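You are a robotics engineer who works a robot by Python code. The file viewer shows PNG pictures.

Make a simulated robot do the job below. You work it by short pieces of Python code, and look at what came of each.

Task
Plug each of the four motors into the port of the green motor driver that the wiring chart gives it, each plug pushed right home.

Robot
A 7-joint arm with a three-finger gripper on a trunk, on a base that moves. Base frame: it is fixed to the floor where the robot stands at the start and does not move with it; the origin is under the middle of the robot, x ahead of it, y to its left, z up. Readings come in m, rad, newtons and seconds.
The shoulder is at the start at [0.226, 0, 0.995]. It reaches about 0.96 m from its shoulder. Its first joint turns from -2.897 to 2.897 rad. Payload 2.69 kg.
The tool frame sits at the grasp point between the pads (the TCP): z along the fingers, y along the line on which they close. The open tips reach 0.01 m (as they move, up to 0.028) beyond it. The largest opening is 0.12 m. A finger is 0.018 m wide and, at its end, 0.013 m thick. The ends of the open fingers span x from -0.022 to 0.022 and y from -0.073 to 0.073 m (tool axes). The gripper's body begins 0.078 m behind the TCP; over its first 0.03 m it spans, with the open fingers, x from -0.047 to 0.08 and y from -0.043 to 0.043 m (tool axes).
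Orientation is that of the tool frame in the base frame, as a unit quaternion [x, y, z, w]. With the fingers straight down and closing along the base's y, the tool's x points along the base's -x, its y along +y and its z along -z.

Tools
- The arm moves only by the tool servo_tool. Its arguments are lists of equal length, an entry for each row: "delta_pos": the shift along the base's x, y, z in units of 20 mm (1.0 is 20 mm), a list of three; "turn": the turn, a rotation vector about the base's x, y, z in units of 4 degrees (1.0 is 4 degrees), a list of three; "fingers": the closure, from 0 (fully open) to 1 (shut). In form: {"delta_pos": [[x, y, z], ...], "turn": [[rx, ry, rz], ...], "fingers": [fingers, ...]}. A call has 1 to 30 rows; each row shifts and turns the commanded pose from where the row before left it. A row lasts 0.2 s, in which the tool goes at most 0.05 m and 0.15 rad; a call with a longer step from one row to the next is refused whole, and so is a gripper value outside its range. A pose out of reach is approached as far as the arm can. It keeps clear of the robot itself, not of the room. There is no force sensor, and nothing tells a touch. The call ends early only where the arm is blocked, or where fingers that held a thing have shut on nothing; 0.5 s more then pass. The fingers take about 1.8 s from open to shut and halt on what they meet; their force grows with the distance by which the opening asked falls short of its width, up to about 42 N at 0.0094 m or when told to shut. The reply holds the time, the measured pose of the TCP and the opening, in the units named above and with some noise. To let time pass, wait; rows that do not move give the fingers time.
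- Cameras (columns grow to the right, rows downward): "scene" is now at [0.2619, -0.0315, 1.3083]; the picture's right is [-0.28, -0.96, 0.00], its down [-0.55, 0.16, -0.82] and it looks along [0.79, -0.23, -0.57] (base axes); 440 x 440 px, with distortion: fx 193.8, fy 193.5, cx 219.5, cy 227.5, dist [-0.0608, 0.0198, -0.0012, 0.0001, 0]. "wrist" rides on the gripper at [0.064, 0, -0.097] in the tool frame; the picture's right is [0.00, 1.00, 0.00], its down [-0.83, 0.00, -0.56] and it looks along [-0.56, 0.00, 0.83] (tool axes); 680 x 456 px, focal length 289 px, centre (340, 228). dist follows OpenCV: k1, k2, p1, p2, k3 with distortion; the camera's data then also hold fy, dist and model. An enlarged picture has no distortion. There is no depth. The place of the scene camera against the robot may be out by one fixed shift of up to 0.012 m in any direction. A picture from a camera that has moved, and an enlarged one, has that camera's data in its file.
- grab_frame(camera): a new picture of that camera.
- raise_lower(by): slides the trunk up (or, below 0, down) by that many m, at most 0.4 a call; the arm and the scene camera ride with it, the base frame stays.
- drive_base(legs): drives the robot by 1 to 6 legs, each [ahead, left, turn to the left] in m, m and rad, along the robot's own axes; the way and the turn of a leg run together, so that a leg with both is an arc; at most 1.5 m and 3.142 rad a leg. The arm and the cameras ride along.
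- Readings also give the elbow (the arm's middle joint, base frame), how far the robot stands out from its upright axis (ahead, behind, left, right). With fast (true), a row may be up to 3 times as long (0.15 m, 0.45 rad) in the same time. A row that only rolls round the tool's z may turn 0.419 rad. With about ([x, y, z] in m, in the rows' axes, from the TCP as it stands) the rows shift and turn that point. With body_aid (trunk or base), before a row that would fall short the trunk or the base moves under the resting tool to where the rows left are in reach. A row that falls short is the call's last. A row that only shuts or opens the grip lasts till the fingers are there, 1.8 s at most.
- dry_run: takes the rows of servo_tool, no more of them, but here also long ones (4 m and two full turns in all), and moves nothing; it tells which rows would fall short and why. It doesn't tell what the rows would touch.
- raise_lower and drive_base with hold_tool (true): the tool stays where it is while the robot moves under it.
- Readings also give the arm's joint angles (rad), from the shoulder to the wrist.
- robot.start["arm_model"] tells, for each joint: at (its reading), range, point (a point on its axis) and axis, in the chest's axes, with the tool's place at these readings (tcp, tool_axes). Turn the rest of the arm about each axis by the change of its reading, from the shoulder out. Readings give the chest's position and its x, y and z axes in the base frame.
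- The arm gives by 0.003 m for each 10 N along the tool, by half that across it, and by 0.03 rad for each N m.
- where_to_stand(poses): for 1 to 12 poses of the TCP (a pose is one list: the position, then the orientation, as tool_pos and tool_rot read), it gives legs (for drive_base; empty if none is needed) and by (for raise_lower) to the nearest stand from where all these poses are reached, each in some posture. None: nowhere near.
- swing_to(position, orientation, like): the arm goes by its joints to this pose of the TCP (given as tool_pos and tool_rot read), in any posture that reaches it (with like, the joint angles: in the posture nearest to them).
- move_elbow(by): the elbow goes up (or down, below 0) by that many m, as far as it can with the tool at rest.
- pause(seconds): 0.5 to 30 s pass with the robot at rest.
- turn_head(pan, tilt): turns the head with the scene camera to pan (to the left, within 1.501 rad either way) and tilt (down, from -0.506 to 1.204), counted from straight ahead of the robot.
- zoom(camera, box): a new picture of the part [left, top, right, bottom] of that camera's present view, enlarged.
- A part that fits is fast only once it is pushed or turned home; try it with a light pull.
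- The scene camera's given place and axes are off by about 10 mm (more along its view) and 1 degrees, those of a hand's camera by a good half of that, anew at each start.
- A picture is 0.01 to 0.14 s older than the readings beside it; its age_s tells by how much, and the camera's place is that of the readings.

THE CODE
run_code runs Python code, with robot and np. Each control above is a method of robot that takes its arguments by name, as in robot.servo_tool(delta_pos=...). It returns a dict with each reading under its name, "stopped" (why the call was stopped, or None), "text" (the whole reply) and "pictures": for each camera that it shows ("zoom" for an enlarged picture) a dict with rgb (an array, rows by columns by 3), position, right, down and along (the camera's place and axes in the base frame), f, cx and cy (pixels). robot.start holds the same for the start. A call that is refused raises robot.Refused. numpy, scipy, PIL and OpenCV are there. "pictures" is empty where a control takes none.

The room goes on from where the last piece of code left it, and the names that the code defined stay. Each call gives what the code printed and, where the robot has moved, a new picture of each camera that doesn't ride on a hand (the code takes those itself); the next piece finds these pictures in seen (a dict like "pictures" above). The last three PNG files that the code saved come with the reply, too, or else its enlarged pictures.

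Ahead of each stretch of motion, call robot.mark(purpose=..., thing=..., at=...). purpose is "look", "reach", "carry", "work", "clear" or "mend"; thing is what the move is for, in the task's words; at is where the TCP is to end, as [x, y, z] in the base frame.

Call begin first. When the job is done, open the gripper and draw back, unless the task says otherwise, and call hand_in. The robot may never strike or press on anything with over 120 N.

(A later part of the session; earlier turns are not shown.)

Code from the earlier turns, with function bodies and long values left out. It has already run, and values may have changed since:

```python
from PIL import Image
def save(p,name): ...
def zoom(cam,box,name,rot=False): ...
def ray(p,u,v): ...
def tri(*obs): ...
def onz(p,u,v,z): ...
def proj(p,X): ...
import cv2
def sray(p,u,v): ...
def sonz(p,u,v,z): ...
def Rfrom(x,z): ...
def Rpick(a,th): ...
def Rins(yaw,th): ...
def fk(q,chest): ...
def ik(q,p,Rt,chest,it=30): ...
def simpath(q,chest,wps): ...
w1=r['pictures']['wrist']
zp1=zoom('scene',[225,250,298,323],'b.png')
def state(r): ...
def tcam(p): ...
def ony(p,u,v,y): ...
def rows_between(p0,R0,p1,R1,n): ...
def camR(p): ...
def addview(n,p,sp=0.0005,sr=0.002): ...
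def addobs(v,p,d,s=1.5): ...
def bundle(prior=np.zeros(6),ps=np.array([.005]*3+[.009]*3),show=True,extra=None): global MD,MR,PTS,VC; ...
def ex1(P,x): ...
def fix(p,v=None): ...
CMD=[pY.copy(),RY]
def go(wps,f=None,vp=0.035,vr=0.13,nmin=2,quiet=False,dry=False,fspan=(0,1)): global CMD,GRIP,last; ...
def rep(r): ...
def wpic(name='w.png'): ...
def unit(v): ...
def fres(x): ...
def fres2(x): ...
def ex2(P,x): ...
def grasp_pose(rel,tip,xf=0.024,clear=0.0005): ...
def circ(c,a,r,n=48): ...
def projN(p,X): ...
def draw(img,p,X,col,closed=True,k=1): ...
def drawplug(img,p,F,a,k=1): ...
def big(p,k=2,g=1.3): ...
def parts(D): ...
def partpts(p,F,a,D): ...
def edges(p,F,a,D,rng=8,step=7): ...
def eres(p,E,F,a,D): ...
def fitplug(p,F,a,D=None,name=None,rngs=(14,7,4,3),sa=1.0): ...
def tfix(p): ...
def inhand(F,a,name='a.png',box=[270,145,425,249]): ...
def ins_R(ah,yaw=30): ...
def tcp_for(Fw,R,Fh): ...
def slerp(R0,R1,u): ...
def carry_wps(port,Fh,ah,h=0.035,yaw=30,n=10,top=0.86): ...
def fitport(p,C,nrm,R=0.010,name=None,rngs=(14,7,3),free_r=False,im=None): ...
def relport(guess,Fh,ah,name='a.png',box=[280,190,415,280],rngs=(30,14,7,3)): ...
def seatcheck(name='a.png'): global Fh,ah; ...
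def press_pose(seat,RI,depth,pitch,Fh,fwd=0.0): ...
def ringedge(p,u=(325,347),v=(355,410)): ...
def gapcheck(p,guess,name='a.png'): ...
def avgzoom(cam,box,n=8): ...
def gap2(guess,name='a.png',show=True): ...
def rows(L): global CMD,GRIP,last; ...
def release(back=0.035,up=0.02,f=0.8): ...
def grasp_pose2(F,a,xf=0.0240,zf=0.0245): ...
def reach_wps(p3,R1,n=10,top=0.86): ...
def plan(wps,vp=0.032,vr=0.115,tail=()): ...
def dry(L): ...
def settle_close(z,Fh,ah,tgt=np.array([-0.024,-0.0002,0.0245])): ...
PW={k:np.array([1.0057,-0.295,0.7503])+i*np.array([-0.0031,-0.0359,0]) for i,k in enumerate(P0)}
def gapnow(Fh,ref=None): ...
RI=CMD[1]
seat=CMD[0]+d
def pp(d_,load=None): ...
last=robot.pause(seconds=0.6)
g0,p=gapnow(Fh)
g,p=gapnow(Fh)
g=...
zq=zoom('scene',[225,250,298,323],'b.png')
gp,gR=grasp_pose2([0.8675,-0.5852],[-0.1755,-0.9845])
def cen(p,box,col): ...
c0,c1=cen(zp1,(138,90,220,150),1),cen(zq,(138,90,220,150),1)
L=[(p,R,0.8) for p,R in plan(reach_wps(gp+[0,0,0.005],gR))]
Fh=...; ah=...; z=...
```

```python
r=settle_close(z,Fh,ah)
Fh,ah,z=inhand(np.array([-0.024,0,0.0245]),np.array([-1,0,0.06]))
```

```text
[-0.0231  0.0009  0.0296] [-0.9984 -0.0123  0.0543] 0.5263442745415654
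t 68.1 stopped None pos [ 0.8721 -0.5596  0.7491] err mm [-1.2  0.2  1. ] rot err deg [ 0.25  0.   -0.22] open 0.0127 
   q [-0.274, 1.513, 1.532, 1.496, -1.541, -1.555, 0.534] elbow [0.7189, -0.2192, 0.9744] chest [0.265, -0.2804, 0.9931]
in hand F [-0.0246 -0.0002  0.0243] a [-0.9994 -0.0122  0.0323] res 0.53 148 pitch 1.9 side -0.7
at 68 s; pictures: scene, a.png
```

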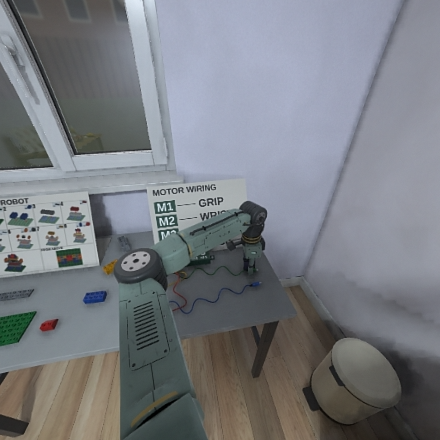

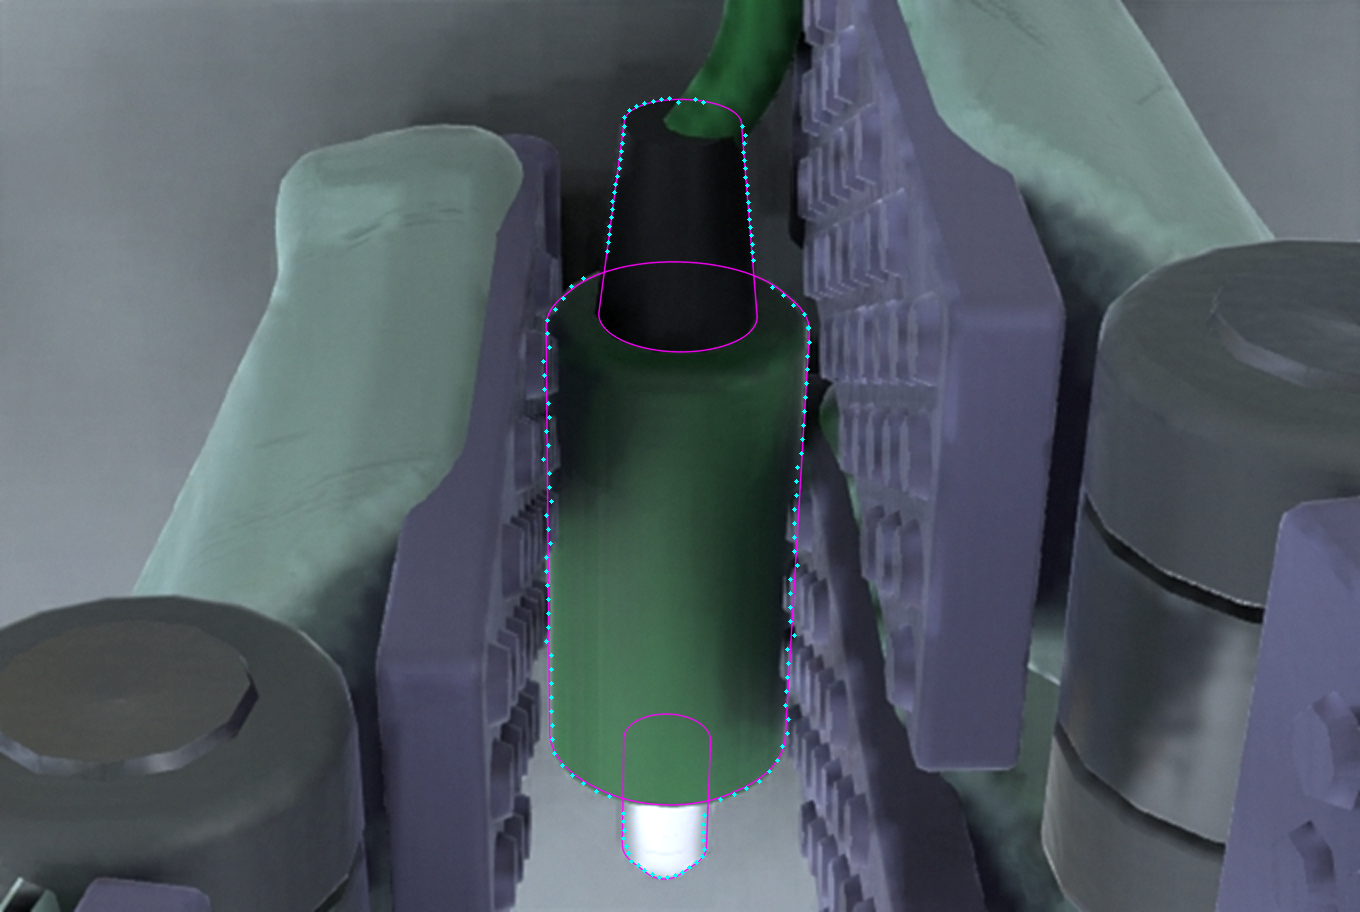

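```python
def refit(name=None):
    global Fh,ah
    p=robot.zoom(camera='wrist',box=[270,145,425,249])['pictures']['zoom']
    Fh,ah,e,_=fitplug(tfix(p),Fh,unit([-1,-0.013,0.056]),rngs=(5,3,3),sa=0.002,name=name);print('in hand',Fh,ah,round(e,2));return p
z=refit()
L=[(p,R,1.0) for p,R in plan(carry_wps(PW['M3'],Fh,ah,h=0.018,top=0.84))];L.append(L[-1])
if dry(L):
    robot.mark(purpose='carry',thing='plug of the ELBOW motor to port M3',at=L[-1][0].tolist())
    r=rows(L);w=wpic();z=refit('b.png');d,pw,aw=relport(PW['M3'],Fh,ah,box=[280,200,415,290])
```

```text
in hand [-0.0244 -0.0003  0.0239] [-0.9985 -0.0133  0.0537] 0.5
20 every row is in reach
t 72.3 stopped None pos [ 0.9787 -0.3768  0.794 ] err mm [-1.2  1.2  0.1] rot err deg [ 0.38 -0.17  0.12] open 0.0127 
   q [-0.178, 1.826, 2.346, 1.81, -0.478, -1.831, 0.702] elbow [0.7167, -0.247, 1.0627] chest [0.2639, -0.2817, 0.9939]
in hand [-0.024  -0.0004  0.0233] [-0.9986 -0.0134  0.0518] 0.5
port-F mm [ -0.08  -0.98 -18.36] res 0.19 68 port [ 0.9977 -0.3666  0.7506] axis [ 0.0022  0.0034 -1.    ]
at 72 s; pictures: scene, w.png, b.png, a.png
```

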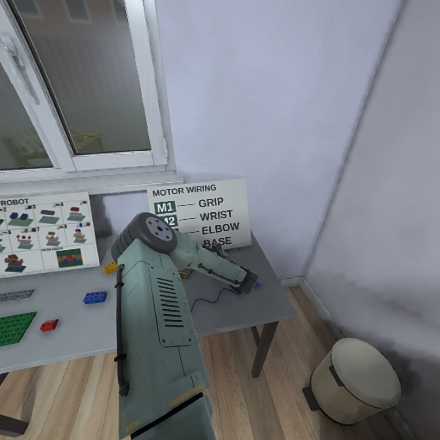

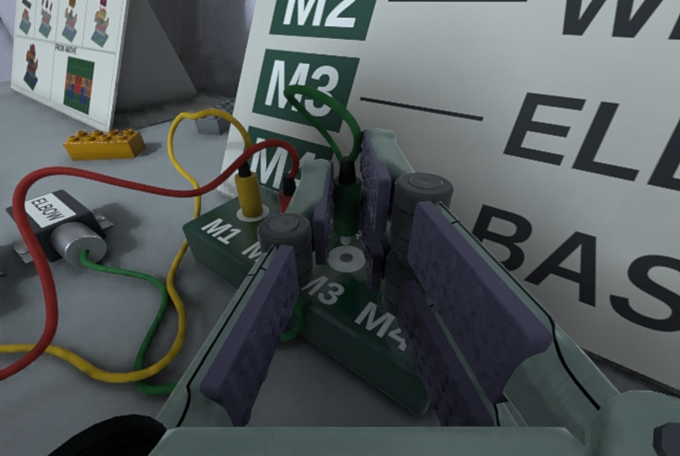

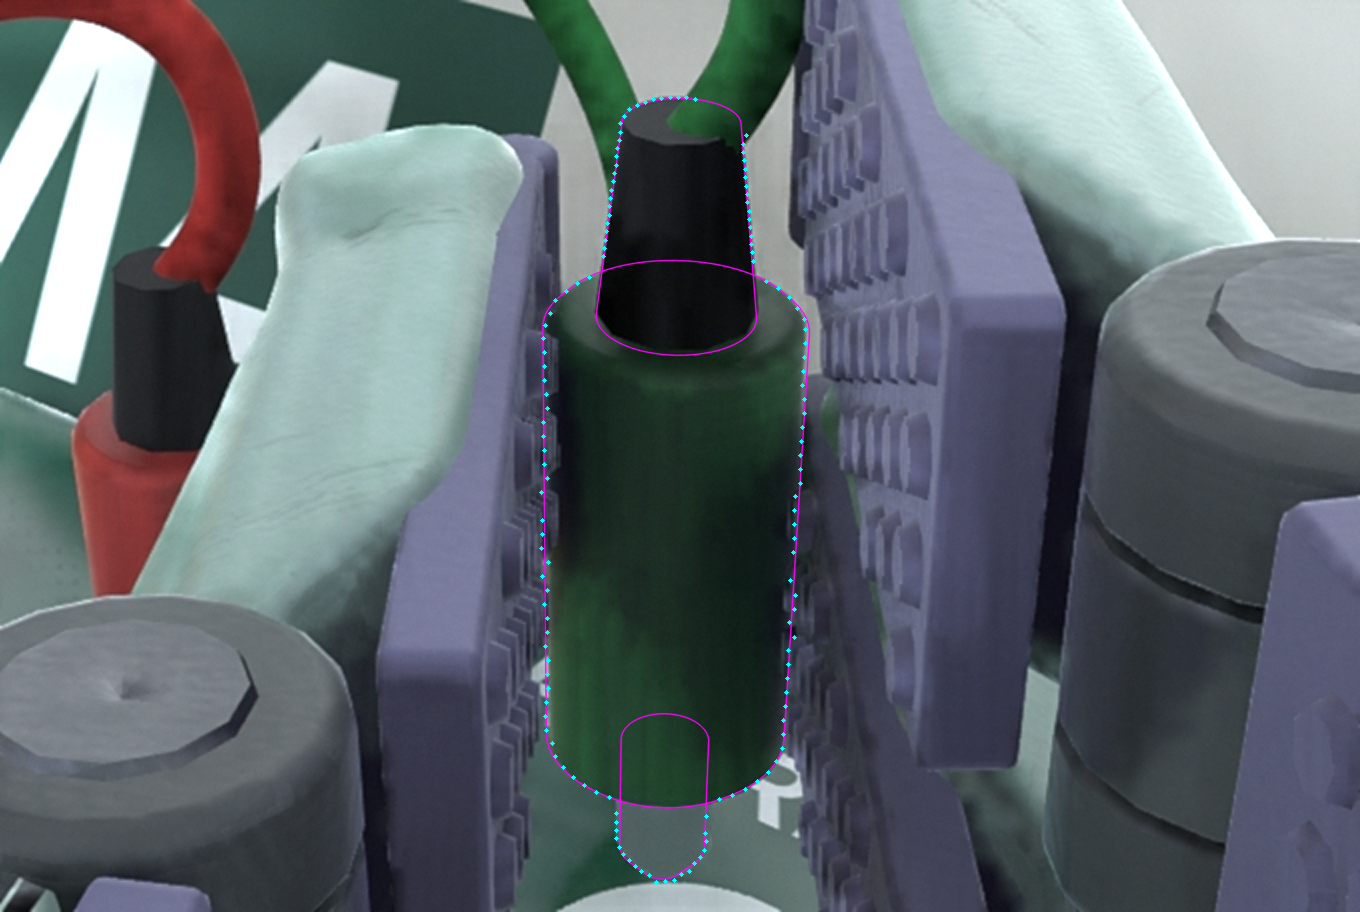

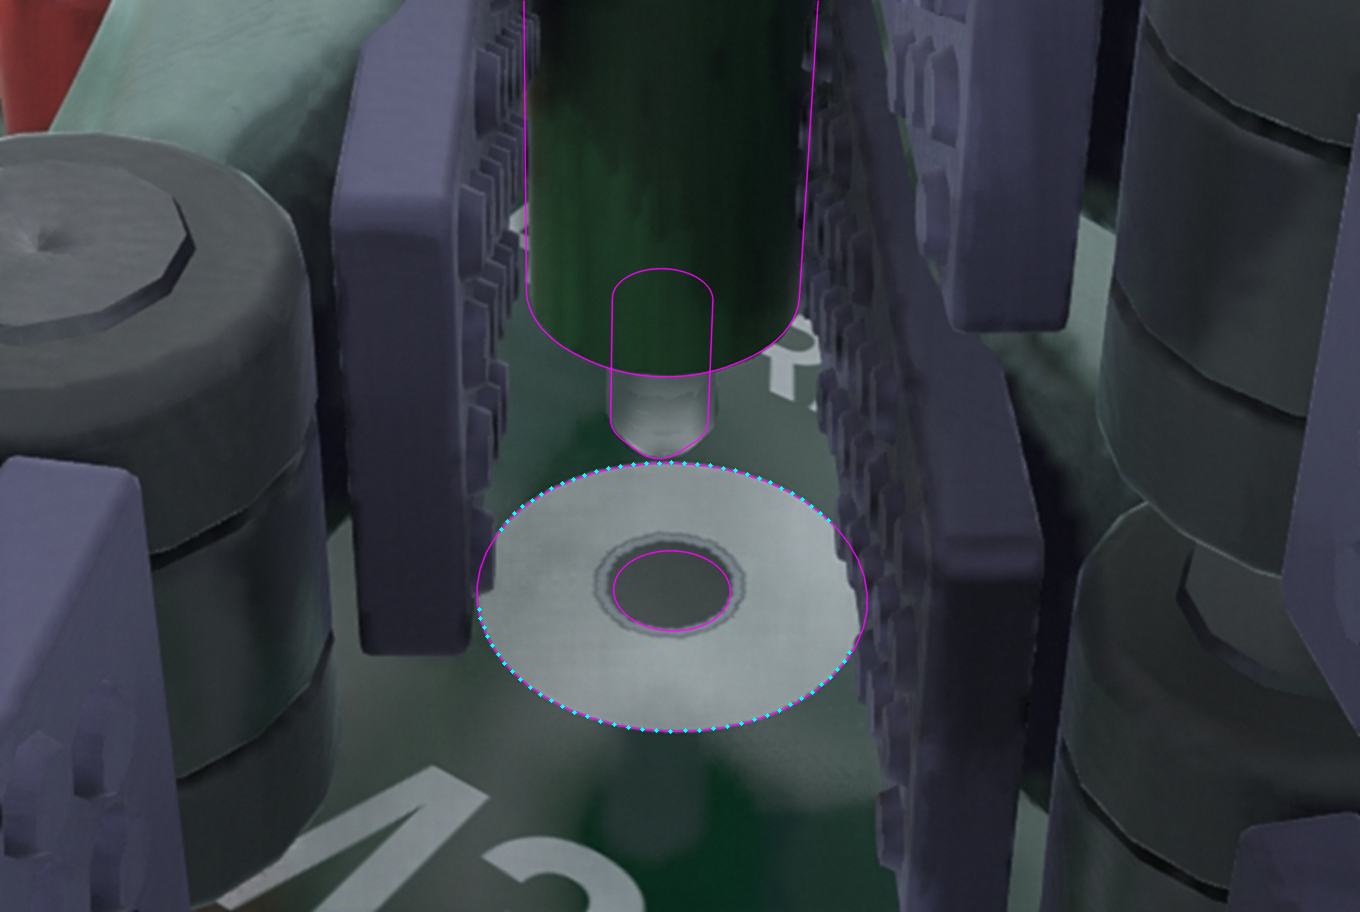

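```python
p=robot.zoom(camera='wrist',box=[180,75,590,350])['pictures']['zoom'];Image.fromarray((255*(big(p,2,1)/255.)**0.55).astype(np.uint8)).save('a.png')
p=robot.zoom(camera='wrist',box=[290,200,404,276])['pictures']['zoom'];Image.fromarray((255*(big(p,2,1)/255.)**0.55).astype(np.uint8)).save('b.png')
zoom('scene',[170,220,243,293],'c.png');
```

```text
c.png (440, 440, 3) {'position': array([ 0.3998, -0.3136,  1.3082]), 'right': array([-0.2893, -0.9572,  0.    ]), 'down': array([-0.546 ,  0.165 , -0.8214]), 'along': array([ 0.7863, -0.2377, -0.5703]), 'f': 1153.6, 'cx': 298.4, 'cy': 44.7, 'age_s': 0.075}
at 72 s; pictures: a.png, b.png, c.png
```

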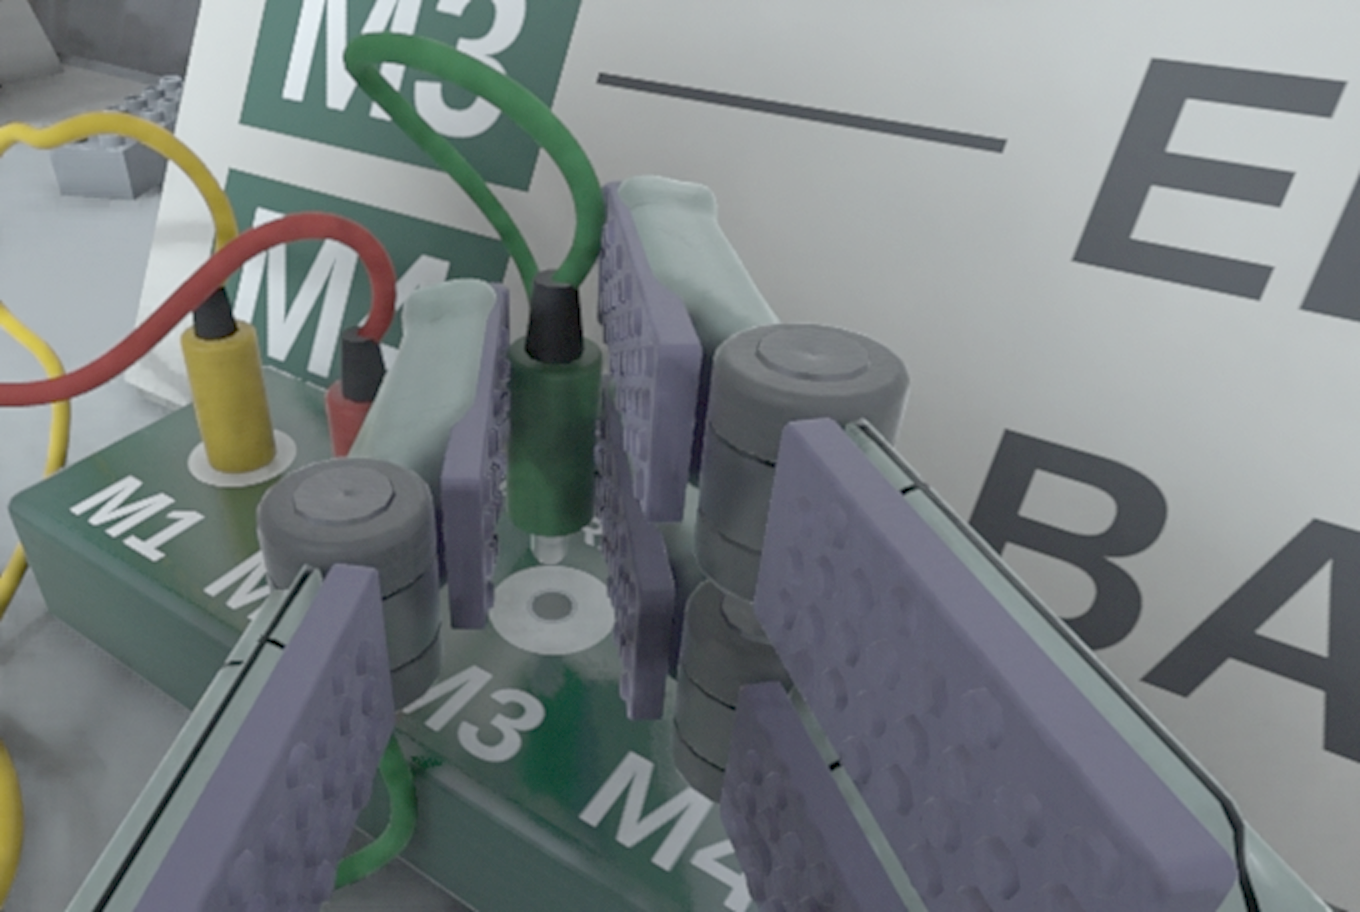

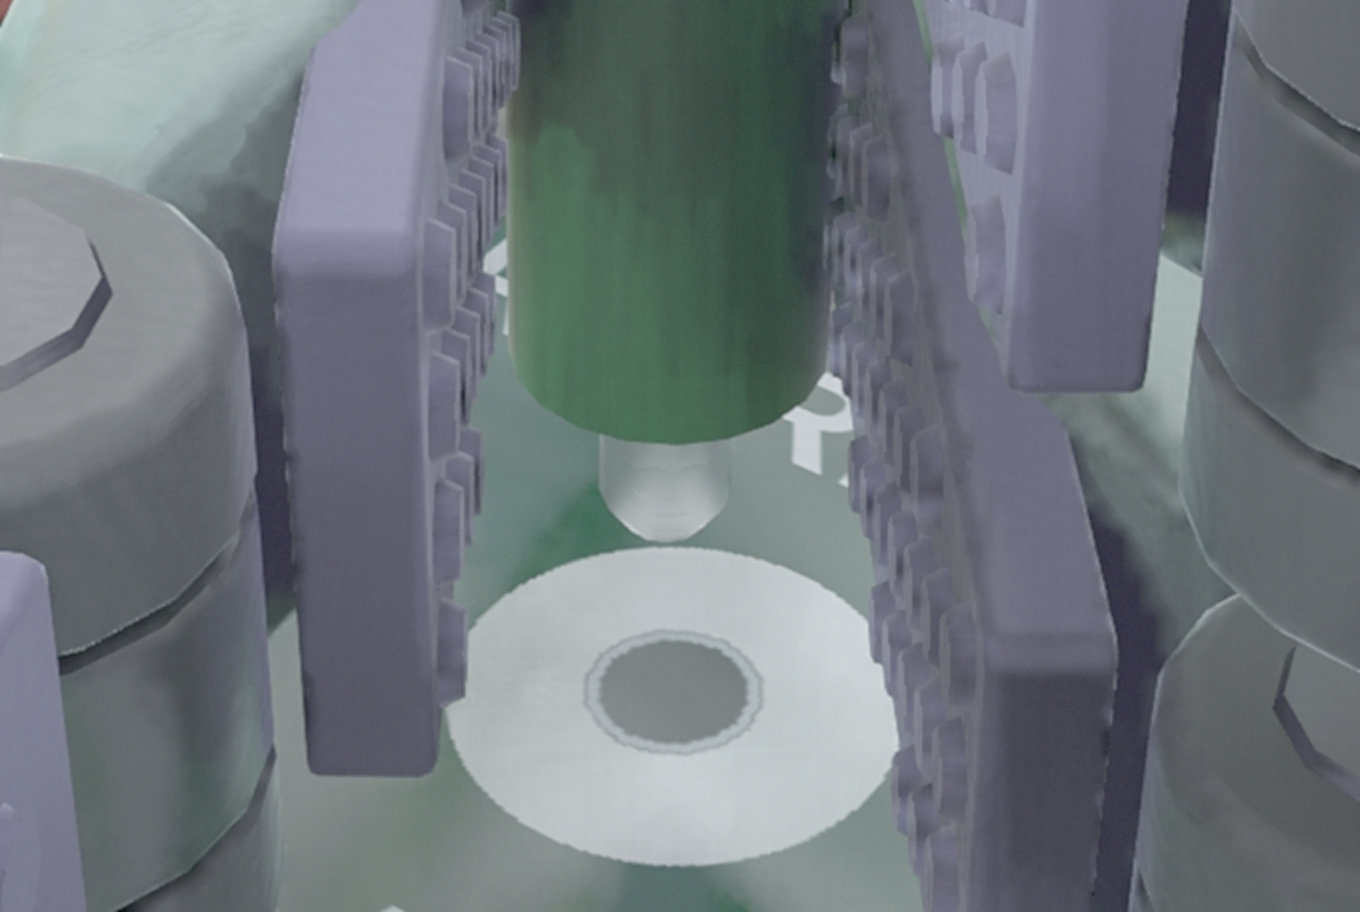

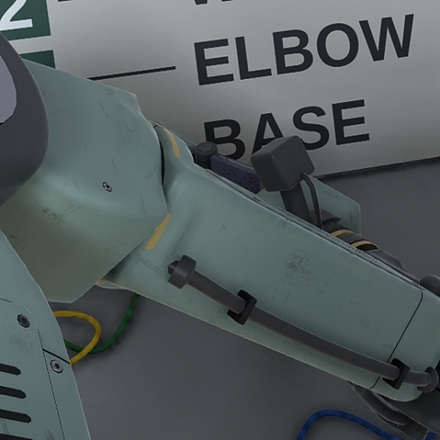

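```python
RI=CMD[1];seat=CMD[0]+d+[0.0003,0.0002,0]
robot.mark(purpose='work',thing='plug of the ELBOW motor into port M3',at=(state(last)[0]+d).tolist())
r=rows([pp(-0.014),pp(-0.010),pp(-0.007),pp(-0.004),pp(-0.001,0.003),pp(0.002,0.005)]);g,p=gapnow(Fh)
if g<0.006:
    r=rows([pp(0.005,0.007),pp(0.008,0.009),pp(0.011,0.012),pp(0.011,0.012)]);g0,p=gapnow(Fh)
save(p,'a.png')
```

```text
t 73.8 stopped None pos [ 0.9807 -0.3782  0.7802] err mm [-0.1  0.5  6.4] rot err deg [ 0.61 -0.53  0.1 ] open 0.0127 
   q [-0.168, 1.789, 2.36, 1.78, -0.461, -1.831, 0.695] elbow [0.7178, -0.2512, 1.0508] chest [0.2634, -0.2807, 0.9957]
   ring v 410.24 gap mm 4.67 tcp z by cam 0.7799 cmd z 0.7738
t 74.6 stopped None pos [ 0.9797 -0.3788  0.7761] err mm [-2.1 -0.3 11.1] rot err deg [ 0.82 -1.5   0.55] open 0.0133 
   q [-0.162, 1.773, 2.363, 1.766, -0.452, -1.836, 0.691] elbow [0.7196, -0.2506, 1.0416] chest [0.2619, -0.2809, 0.9953]
   ring v 380.49 gap mm 0.25 tcp z by cam 0.7766 cmd z 0.7650
at 75 s; pictures: scene, a.png
```

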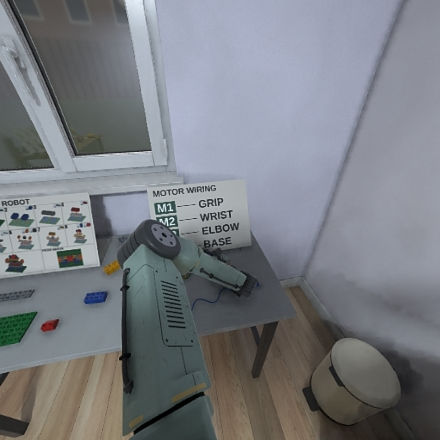

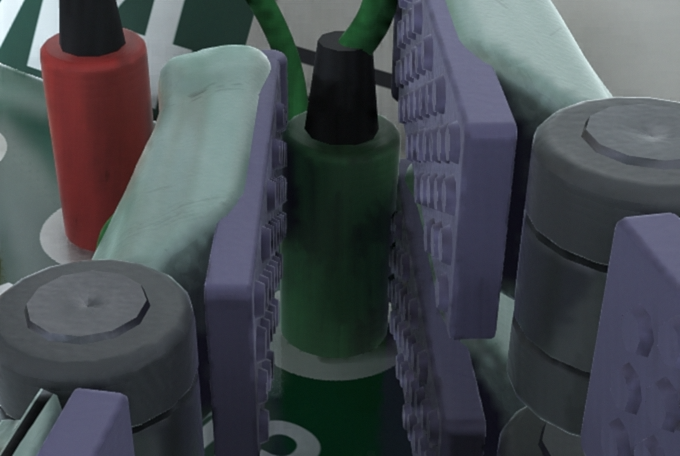

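```python
r=rows([pp(0.0135,0.012),pp(0.0135,0.012),pp(0.0135,0.012)]);g1,p=gapnow(Fh)
p=robot.zoom(camera='wrist',box=[308,205,384,256])['pictures']['zoom'];Image.fromarray((255*(big(p,2,1)/255.)**0.6).astype(np.uint8)).save('b.png')
```

```text
t 75.3 stopped None pos [ 0.9797 -0.379   0.7759] err mm [-2.1 -0.5 13.4] rot err deg [ 1.02 -1.95  0.48] open 0.0133 
   q [-0.161, 1.77, 2.367, 1.763, -0.447, -1.841, 0.688] elbow [0.7193, -0.2525, 1.0405] chest [0.2617, -0.2809, 0.9952]
   ring v 379.68 gap mm 0.18 tcp z by cam 0.7754 cmd z 0.7625
at 75 s; pictures: scene, b.png
```

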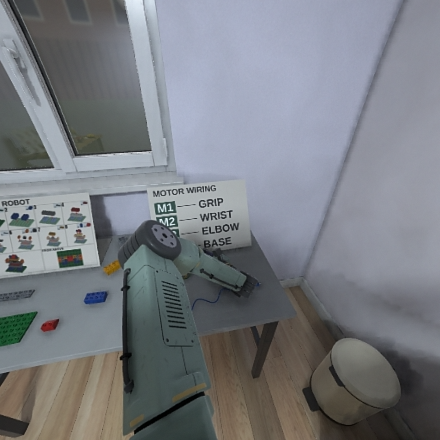

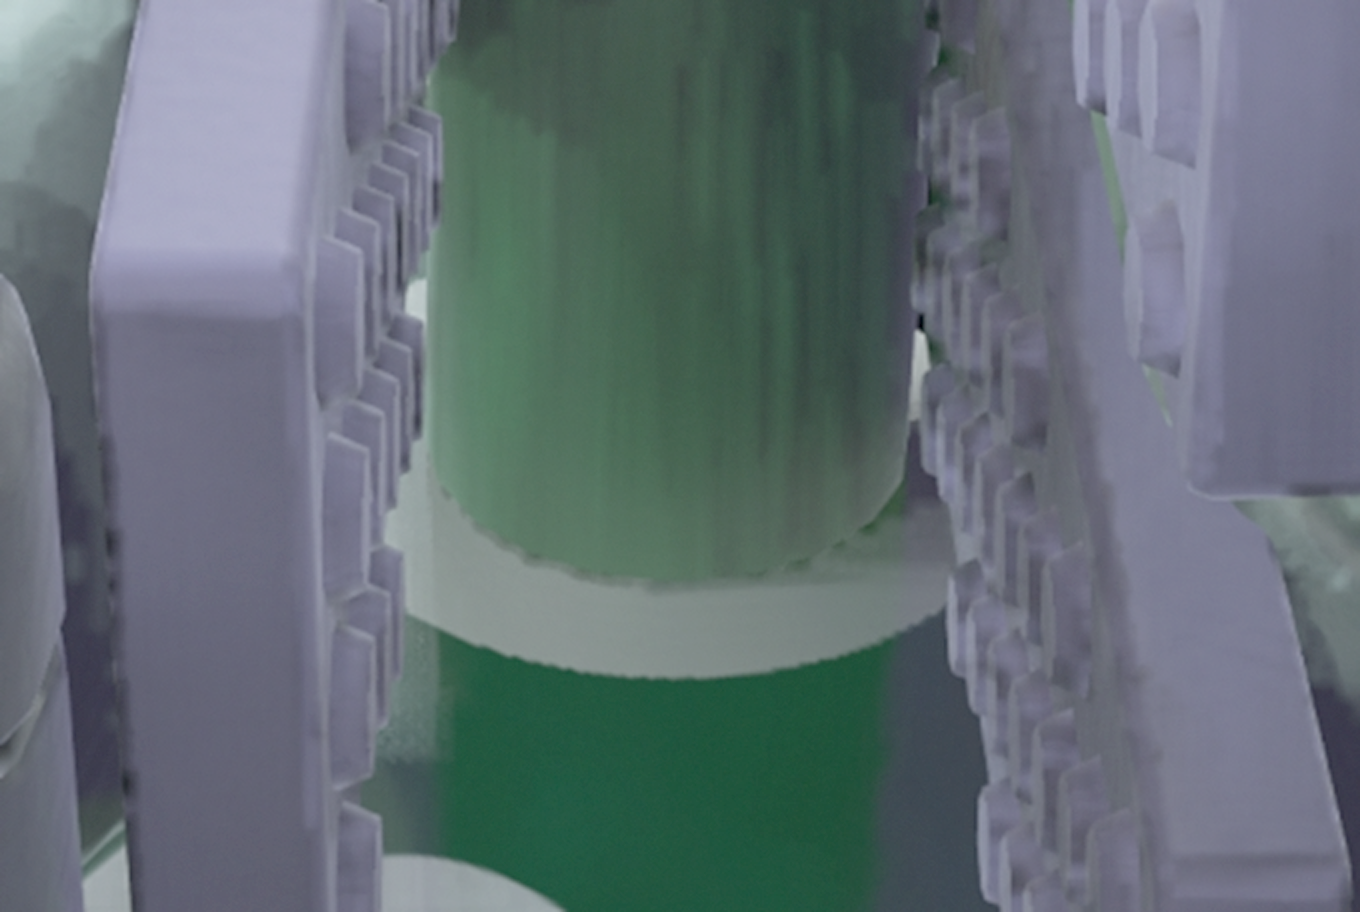

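```python
r=rows([pp(0.008),pp(0.003),pp(0.0),pp(-0.0016),pp(-0.0016)]);g,p=gapnow(Fh)
def letgo(d_=0.001,f=0.8):
    p0,R,_=pp(d_,0);zt_=R.apply([0,0,1])
    return rows([(p0,R,1.0),(p0,R,1.0)]+[(p,R,f) for p in [p0,p0+[0,0,0.001],p0-zt_*0.008+[0,0,0.003],p0-zt_*0.022+[0,0,0.009],p0-zt_*0.035+[0,0,0.02]]])
if g-g1<0.00025:
    robot.mark(purpose='clear',thing='plug of the ELBOW motor',at=(seat-RI.apply([0,0,0.035])+[0,0,0.02]).tolist())
    r=letgo();w=wpic();C3,g=gap2(PW['M3'],'b.png')
```

```text
t 76.4 stopped None pos [ 0.98   -0.3788  0.7764] err mm [-0.1  0.  -0.8] rot err deg [ 0.29  0.14 -0.04] open 0.0133 
   q [-0.169, 1.784, 2.358, 1.782, -0.454, -1.831, 0.696] elbow [0.7191, -0.2491, 1.0464] chest [0.2639, -0.2822, 0.9952]
   ring v 381.88 gap mm 0.35 tcp z by cam 0.7756 cmd z 0.7772
t 78.8 stopped None pos [ 0.9492 -0.3957  0.7957] err mm [-0.6  0.6 -0.8] rot err deg [-0.17  0.27 -0.14] open 0.0242 
   q [-0.154, 1.822, 2.318, 1.878, -0.506, -1.915, 0.682] elbow [0.7182, -0.2569, 1.0626] chest [0.2651, -0.2815, 0.9953]
ring [ 0.998  -0.3669  0.7508] 0.4 69 gap mm -0.05
at 79 s; pictures: scene, w.png, b.png
```

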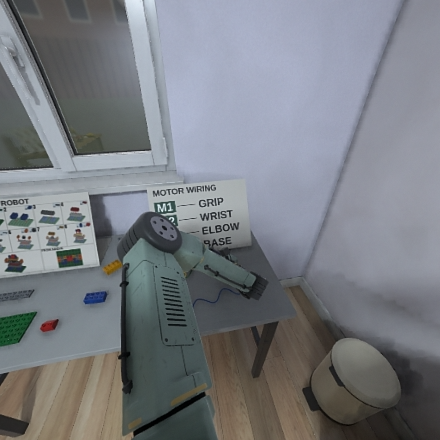

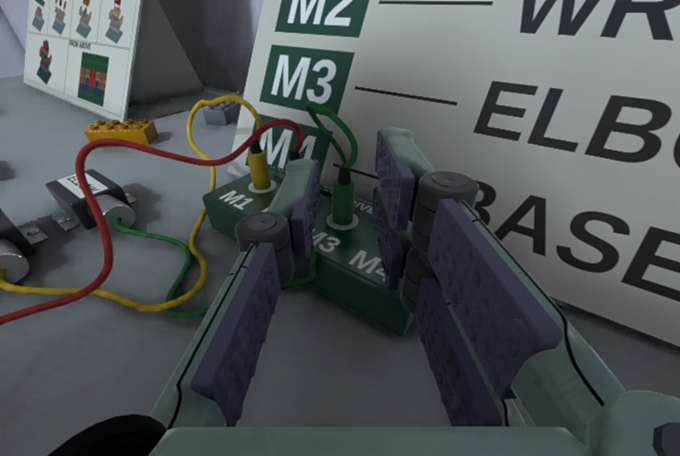

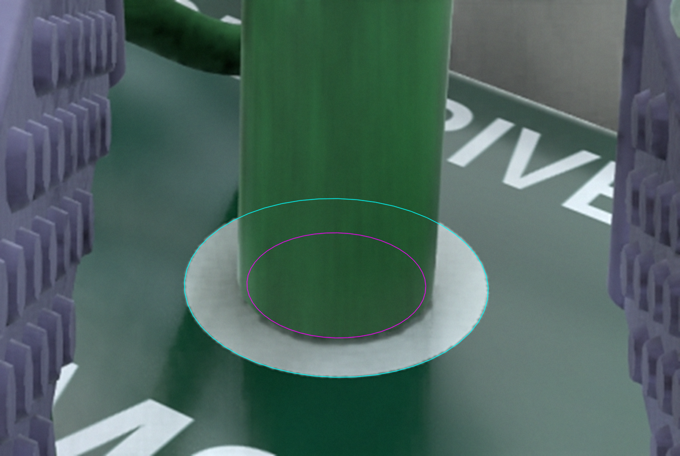

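```python
zq=zoom('scene',[190,240,290,340],'b.png')
im=big(zq,2,1.3)
m=(w1['rgb'][...,2].astype(int)>w1['rgb'][...,0]*1.6+10);m[:,480:]=False;m[190:]=False;ys,xs=np.nonzero(m)
X=np.array([onz(fix(w1,'w1'),u+.5,v+.5,0.722) for u,v in zip(xs,ys)])
o=np.array([31.5,-12.8])*zq['f']/1142.9
for q in projN(zq,X)[::6]+o: cv2.circle(im,tuple(np.round(q*2).astype(int).tolist()),1,(255,255,0),-1)
Image.fromarray(im).save('b.png')
```

```text
b.png (440, 440, 3) {'position': array([ 0.3997, -0.3136,  1.3089]), 'right': array([-0.2893, -0.9572,  0.    ]), 'down': array([-0.5459,  0.165 , -0.8215]), 'along': array([ 0.7863, -0.2376, -0.5703]), 'f': 824.7, 'cx': 130.0, 'cy': -53.4, 'age_s': 0.095}
at 79 s; pictures: b.png
```

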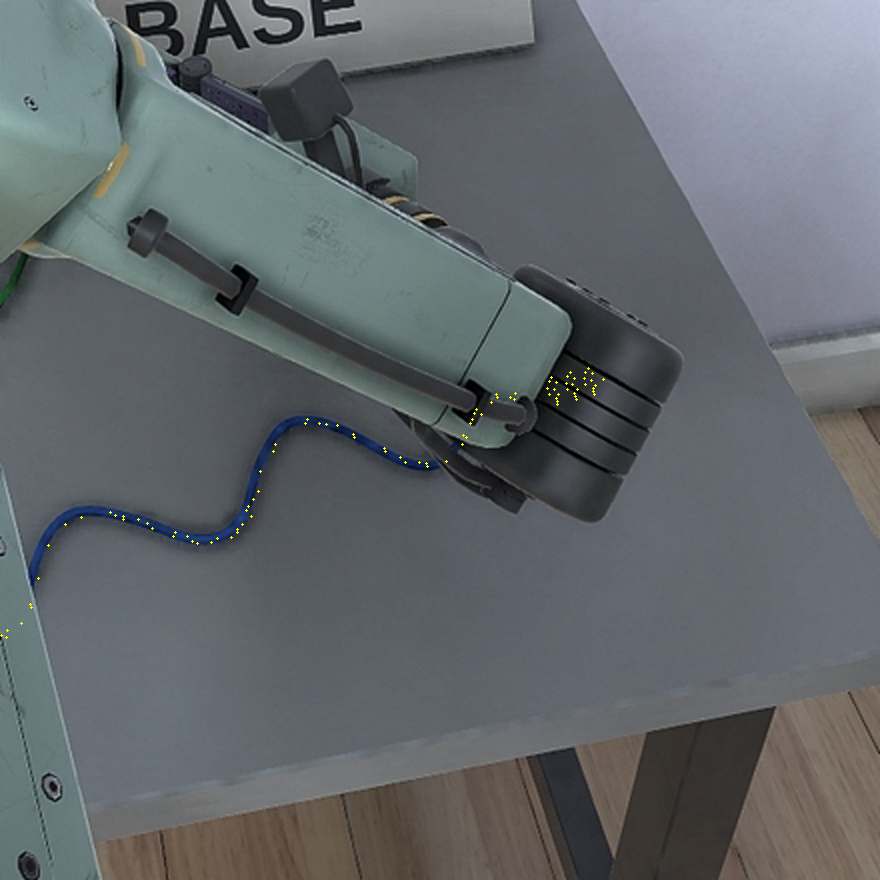

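```python
gp,gR=grasp_pose2([0.8048,-0.5676],[0.0246,-0.9997]);print(gp)
L=[(p,R,0.8) for p,R in plan(reach_wps(gp+[0,0,0.007],gR))]
if dry(L):
    robot.mark(purpose='reach',thing='plug of the BASE motor',at=gp.tolist())
    r=rows(L);w=wpic();Fh,ah,z=inhand(np.array([-0.0235,0,0.0315]),np.array([-1,0,0.06]),box=[270,138,425,242])
    zoom('scene',[150,225,280,355],'b.png')
```

```text
[ 0.8042 -0.5422  0.7483]
20 every row is in reach
t 83.2 stopped None pos [ 0.8027 -0.5426  0.7555] err mm [-1.5 -0.4  0.2] rot err deg [ 0.1  -0.28  0.14] open 0.0242 
   q [-0.391, 1.55, 1.564, 1.799, -1.555, -1.522, 0.134] elbow [0.7118, -0.1779, 0.9839] chest [0.2631, -0.2823, 0.9953]
in hand F [-0.0237  0.0006  0.0319] a [-0.9992  0.0034  0.0387] res 0.63 142 pitch 2.2 side 0.2
b.png (440, 440, 3) {'position': array([ 0.3998, -0.3136,  1.3082]), 'right': array([-0.2893, -0.9572,  0.    ]), 'down': array([-0.546 ,  0.165 , -0.8214]), 'along': array([ 0.7863, -0.2376, -0.5704]), 'f': 634.3, 'cx': 235.3, 'cy': 8.1, 'age_s': 0.092}
at 83 s; pictures: scene, w.png, a.png, b.png
```

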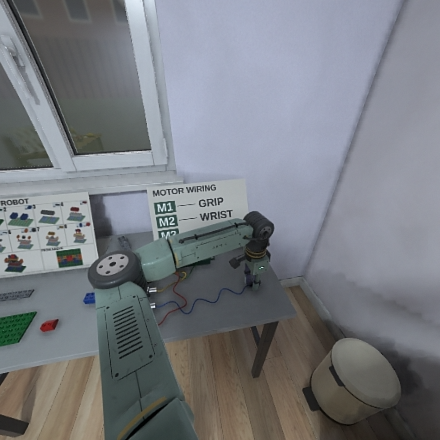

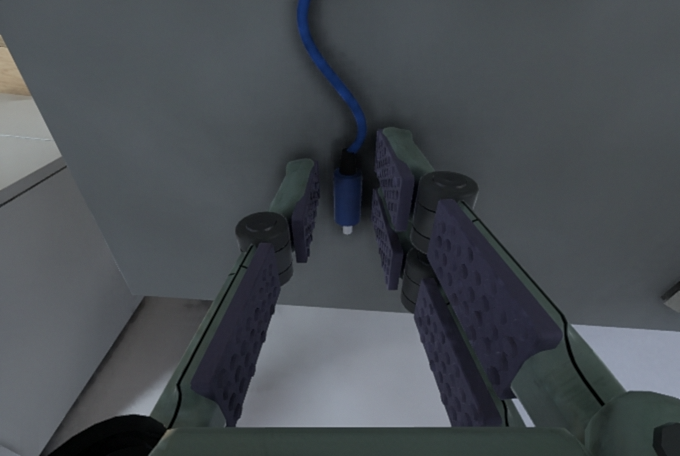

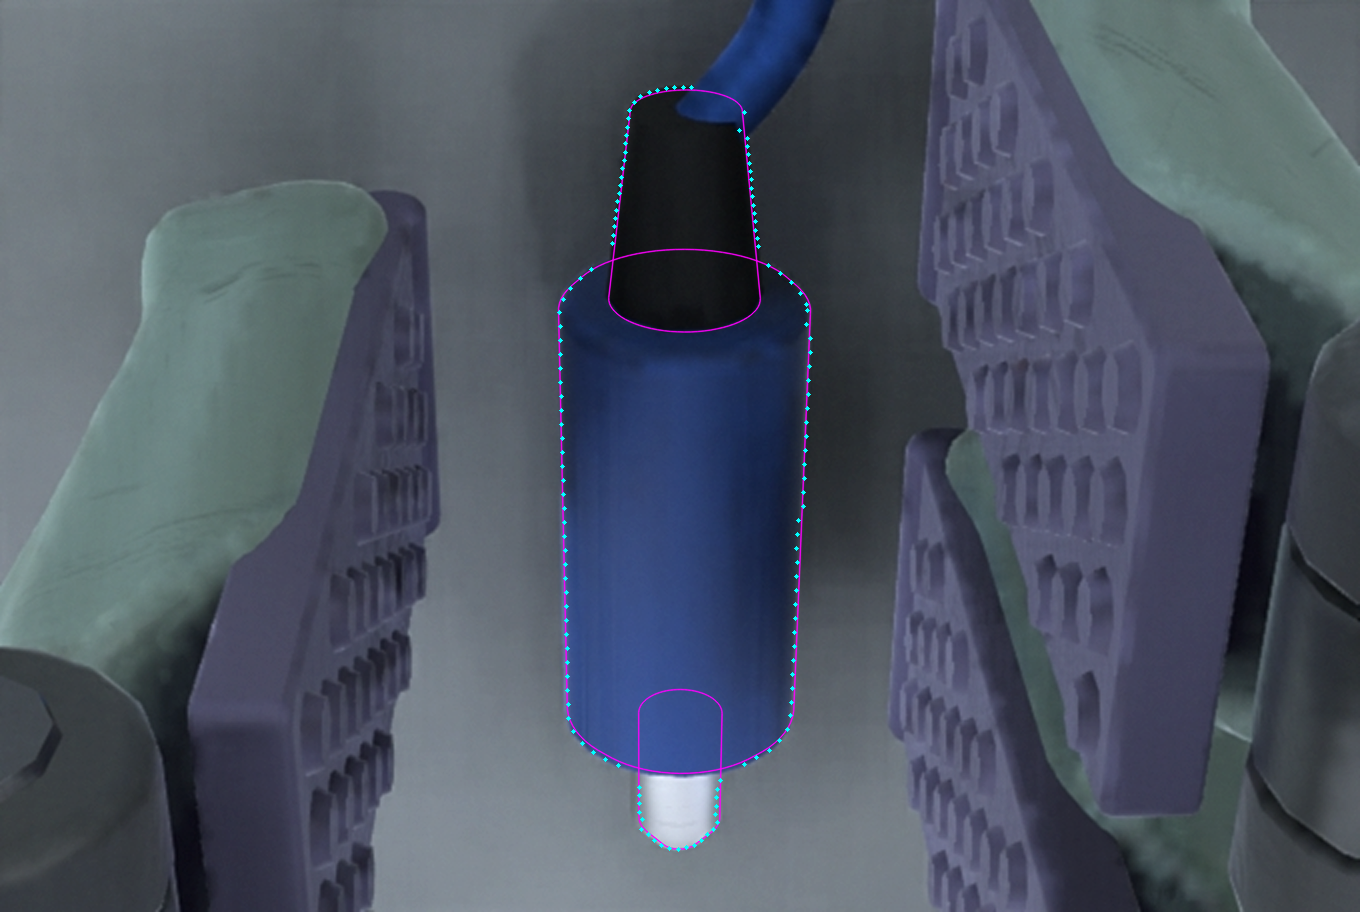

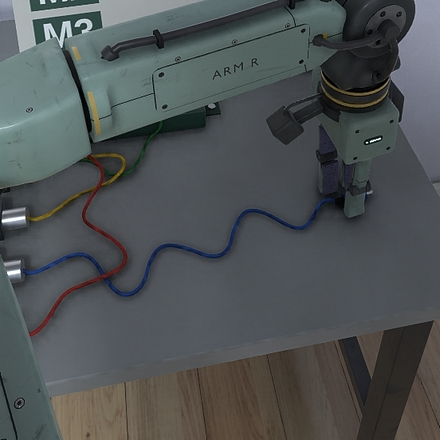

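```python
r=settle_close(z,Fh,ah)
Fh,ah,z=inhand(np.array([-0.024,0,0.0245]),np.array([-1,0,0.06]))
```

```text
[-0.0235  0.0006  0.0316] [-0.9986  0.0034  0.0522] 0.856233853488618
t 84.8 stopped None pos [ 0.804  -0.5434  0.7476] err mm [-0.8 -1.3 -0.5] rot err deg [ 0.18 -0.21  0.12] open 0.0129 
   q [-0.389, 1.539, 1.573, 1.796, -1.543, -1.515, 0.127] elbow [0.7121, -0.178, 0.9818] chest [0.2631, -0.2823, 0.9953]
in hand F [-0.0233 -0.0002  0.0244] a [-0.9991 -0.0145  0.0411] res 0.6 150 pitch 2.4 side -0.8
at 85 s; pictures: scene, a.png
```

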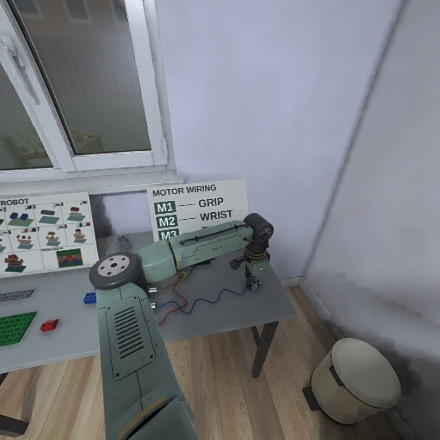

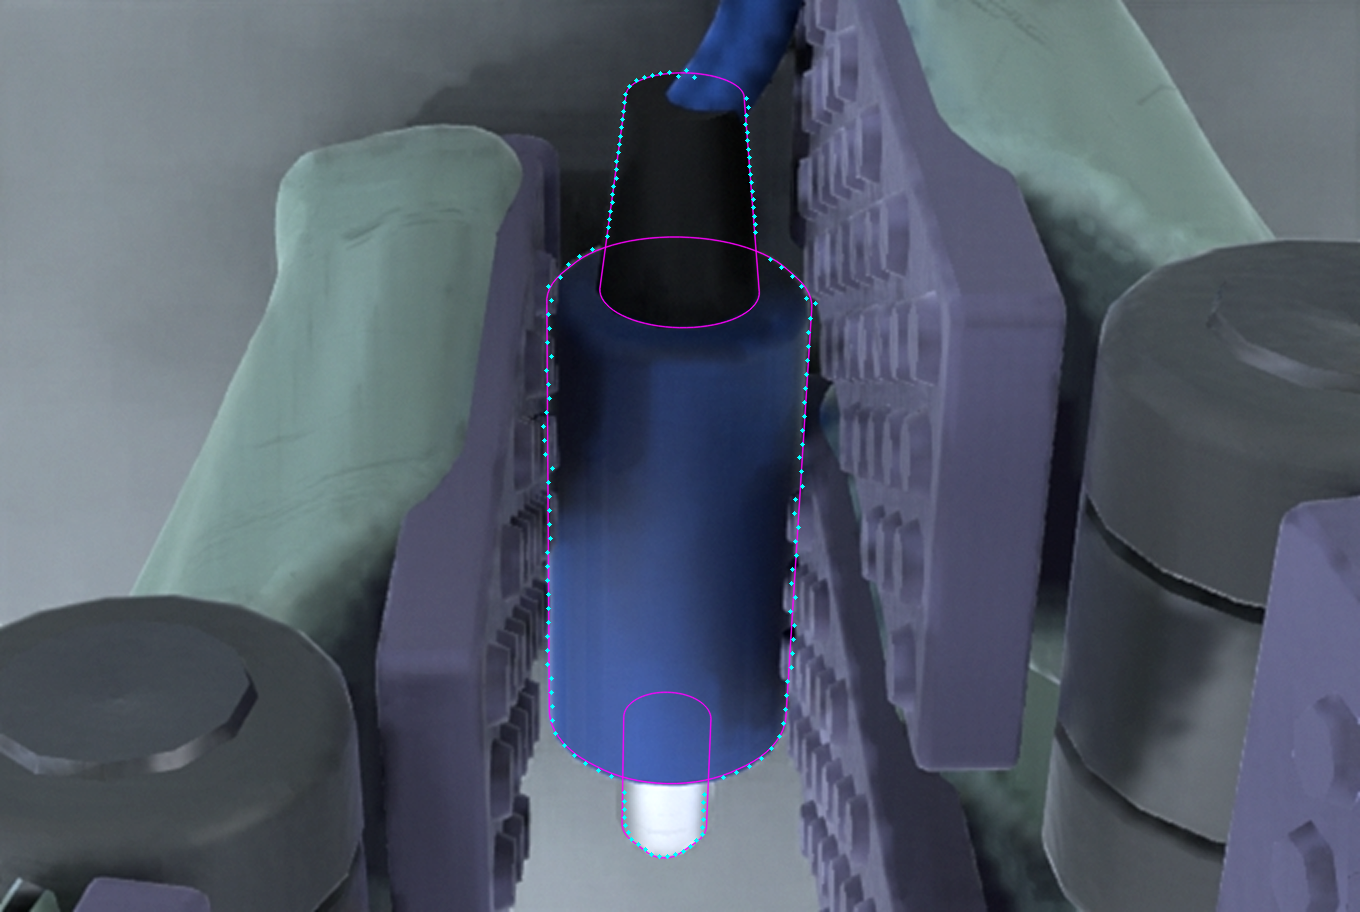

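```python
z=refit()
L=[(p,R,1.0) for p,R in plan(carry_wps(PW['M4'],Fh,ah,h=0.018,top=0.84))];L.append(L[-1])
if dry(L):
    robot.mark(purpose='carry',thing='plug of the BASE motor to port M4',at=L[-1][0].tolist())
    r=rows(L);w=wpic();z=refit('b.png');d,pw,aw=relport(PW['M4'],Fh,ah,box=[280,200,415,290])
```

```text
in hand [-0.0232 -0.0002  0.0243] [-0.9985 -0.0131  0.054 ] 0.53
21 every row is in reach
t 89.3 stopped None pos [ 0.9753 -0.4149  0.7916] err mm [-1.1 -0.8 -1.2] rot err deg [ 0.23  0.02 -0.14] open 0.0129 
   q [-0.058, 1.84, 2.384, 1.752, -0.576, -1.829, 0.672] elbow [0.7175, -0.2869, 1.067] chest [0.2631, -0.2823, 0.9956]
in hand [-0.0228 -0.0003  0.0237] [-0.9985 -0.0134  0.0533] 0.5
port-F mm [ -0.16   0.64 -18.59] res 0.1 69 port [ 0.9946 -0.403   0.749 ] axis [ 0.0007  0.0026 -1.    ]
at 89 s; pictures: scene, w.png, b.png, a.png
```

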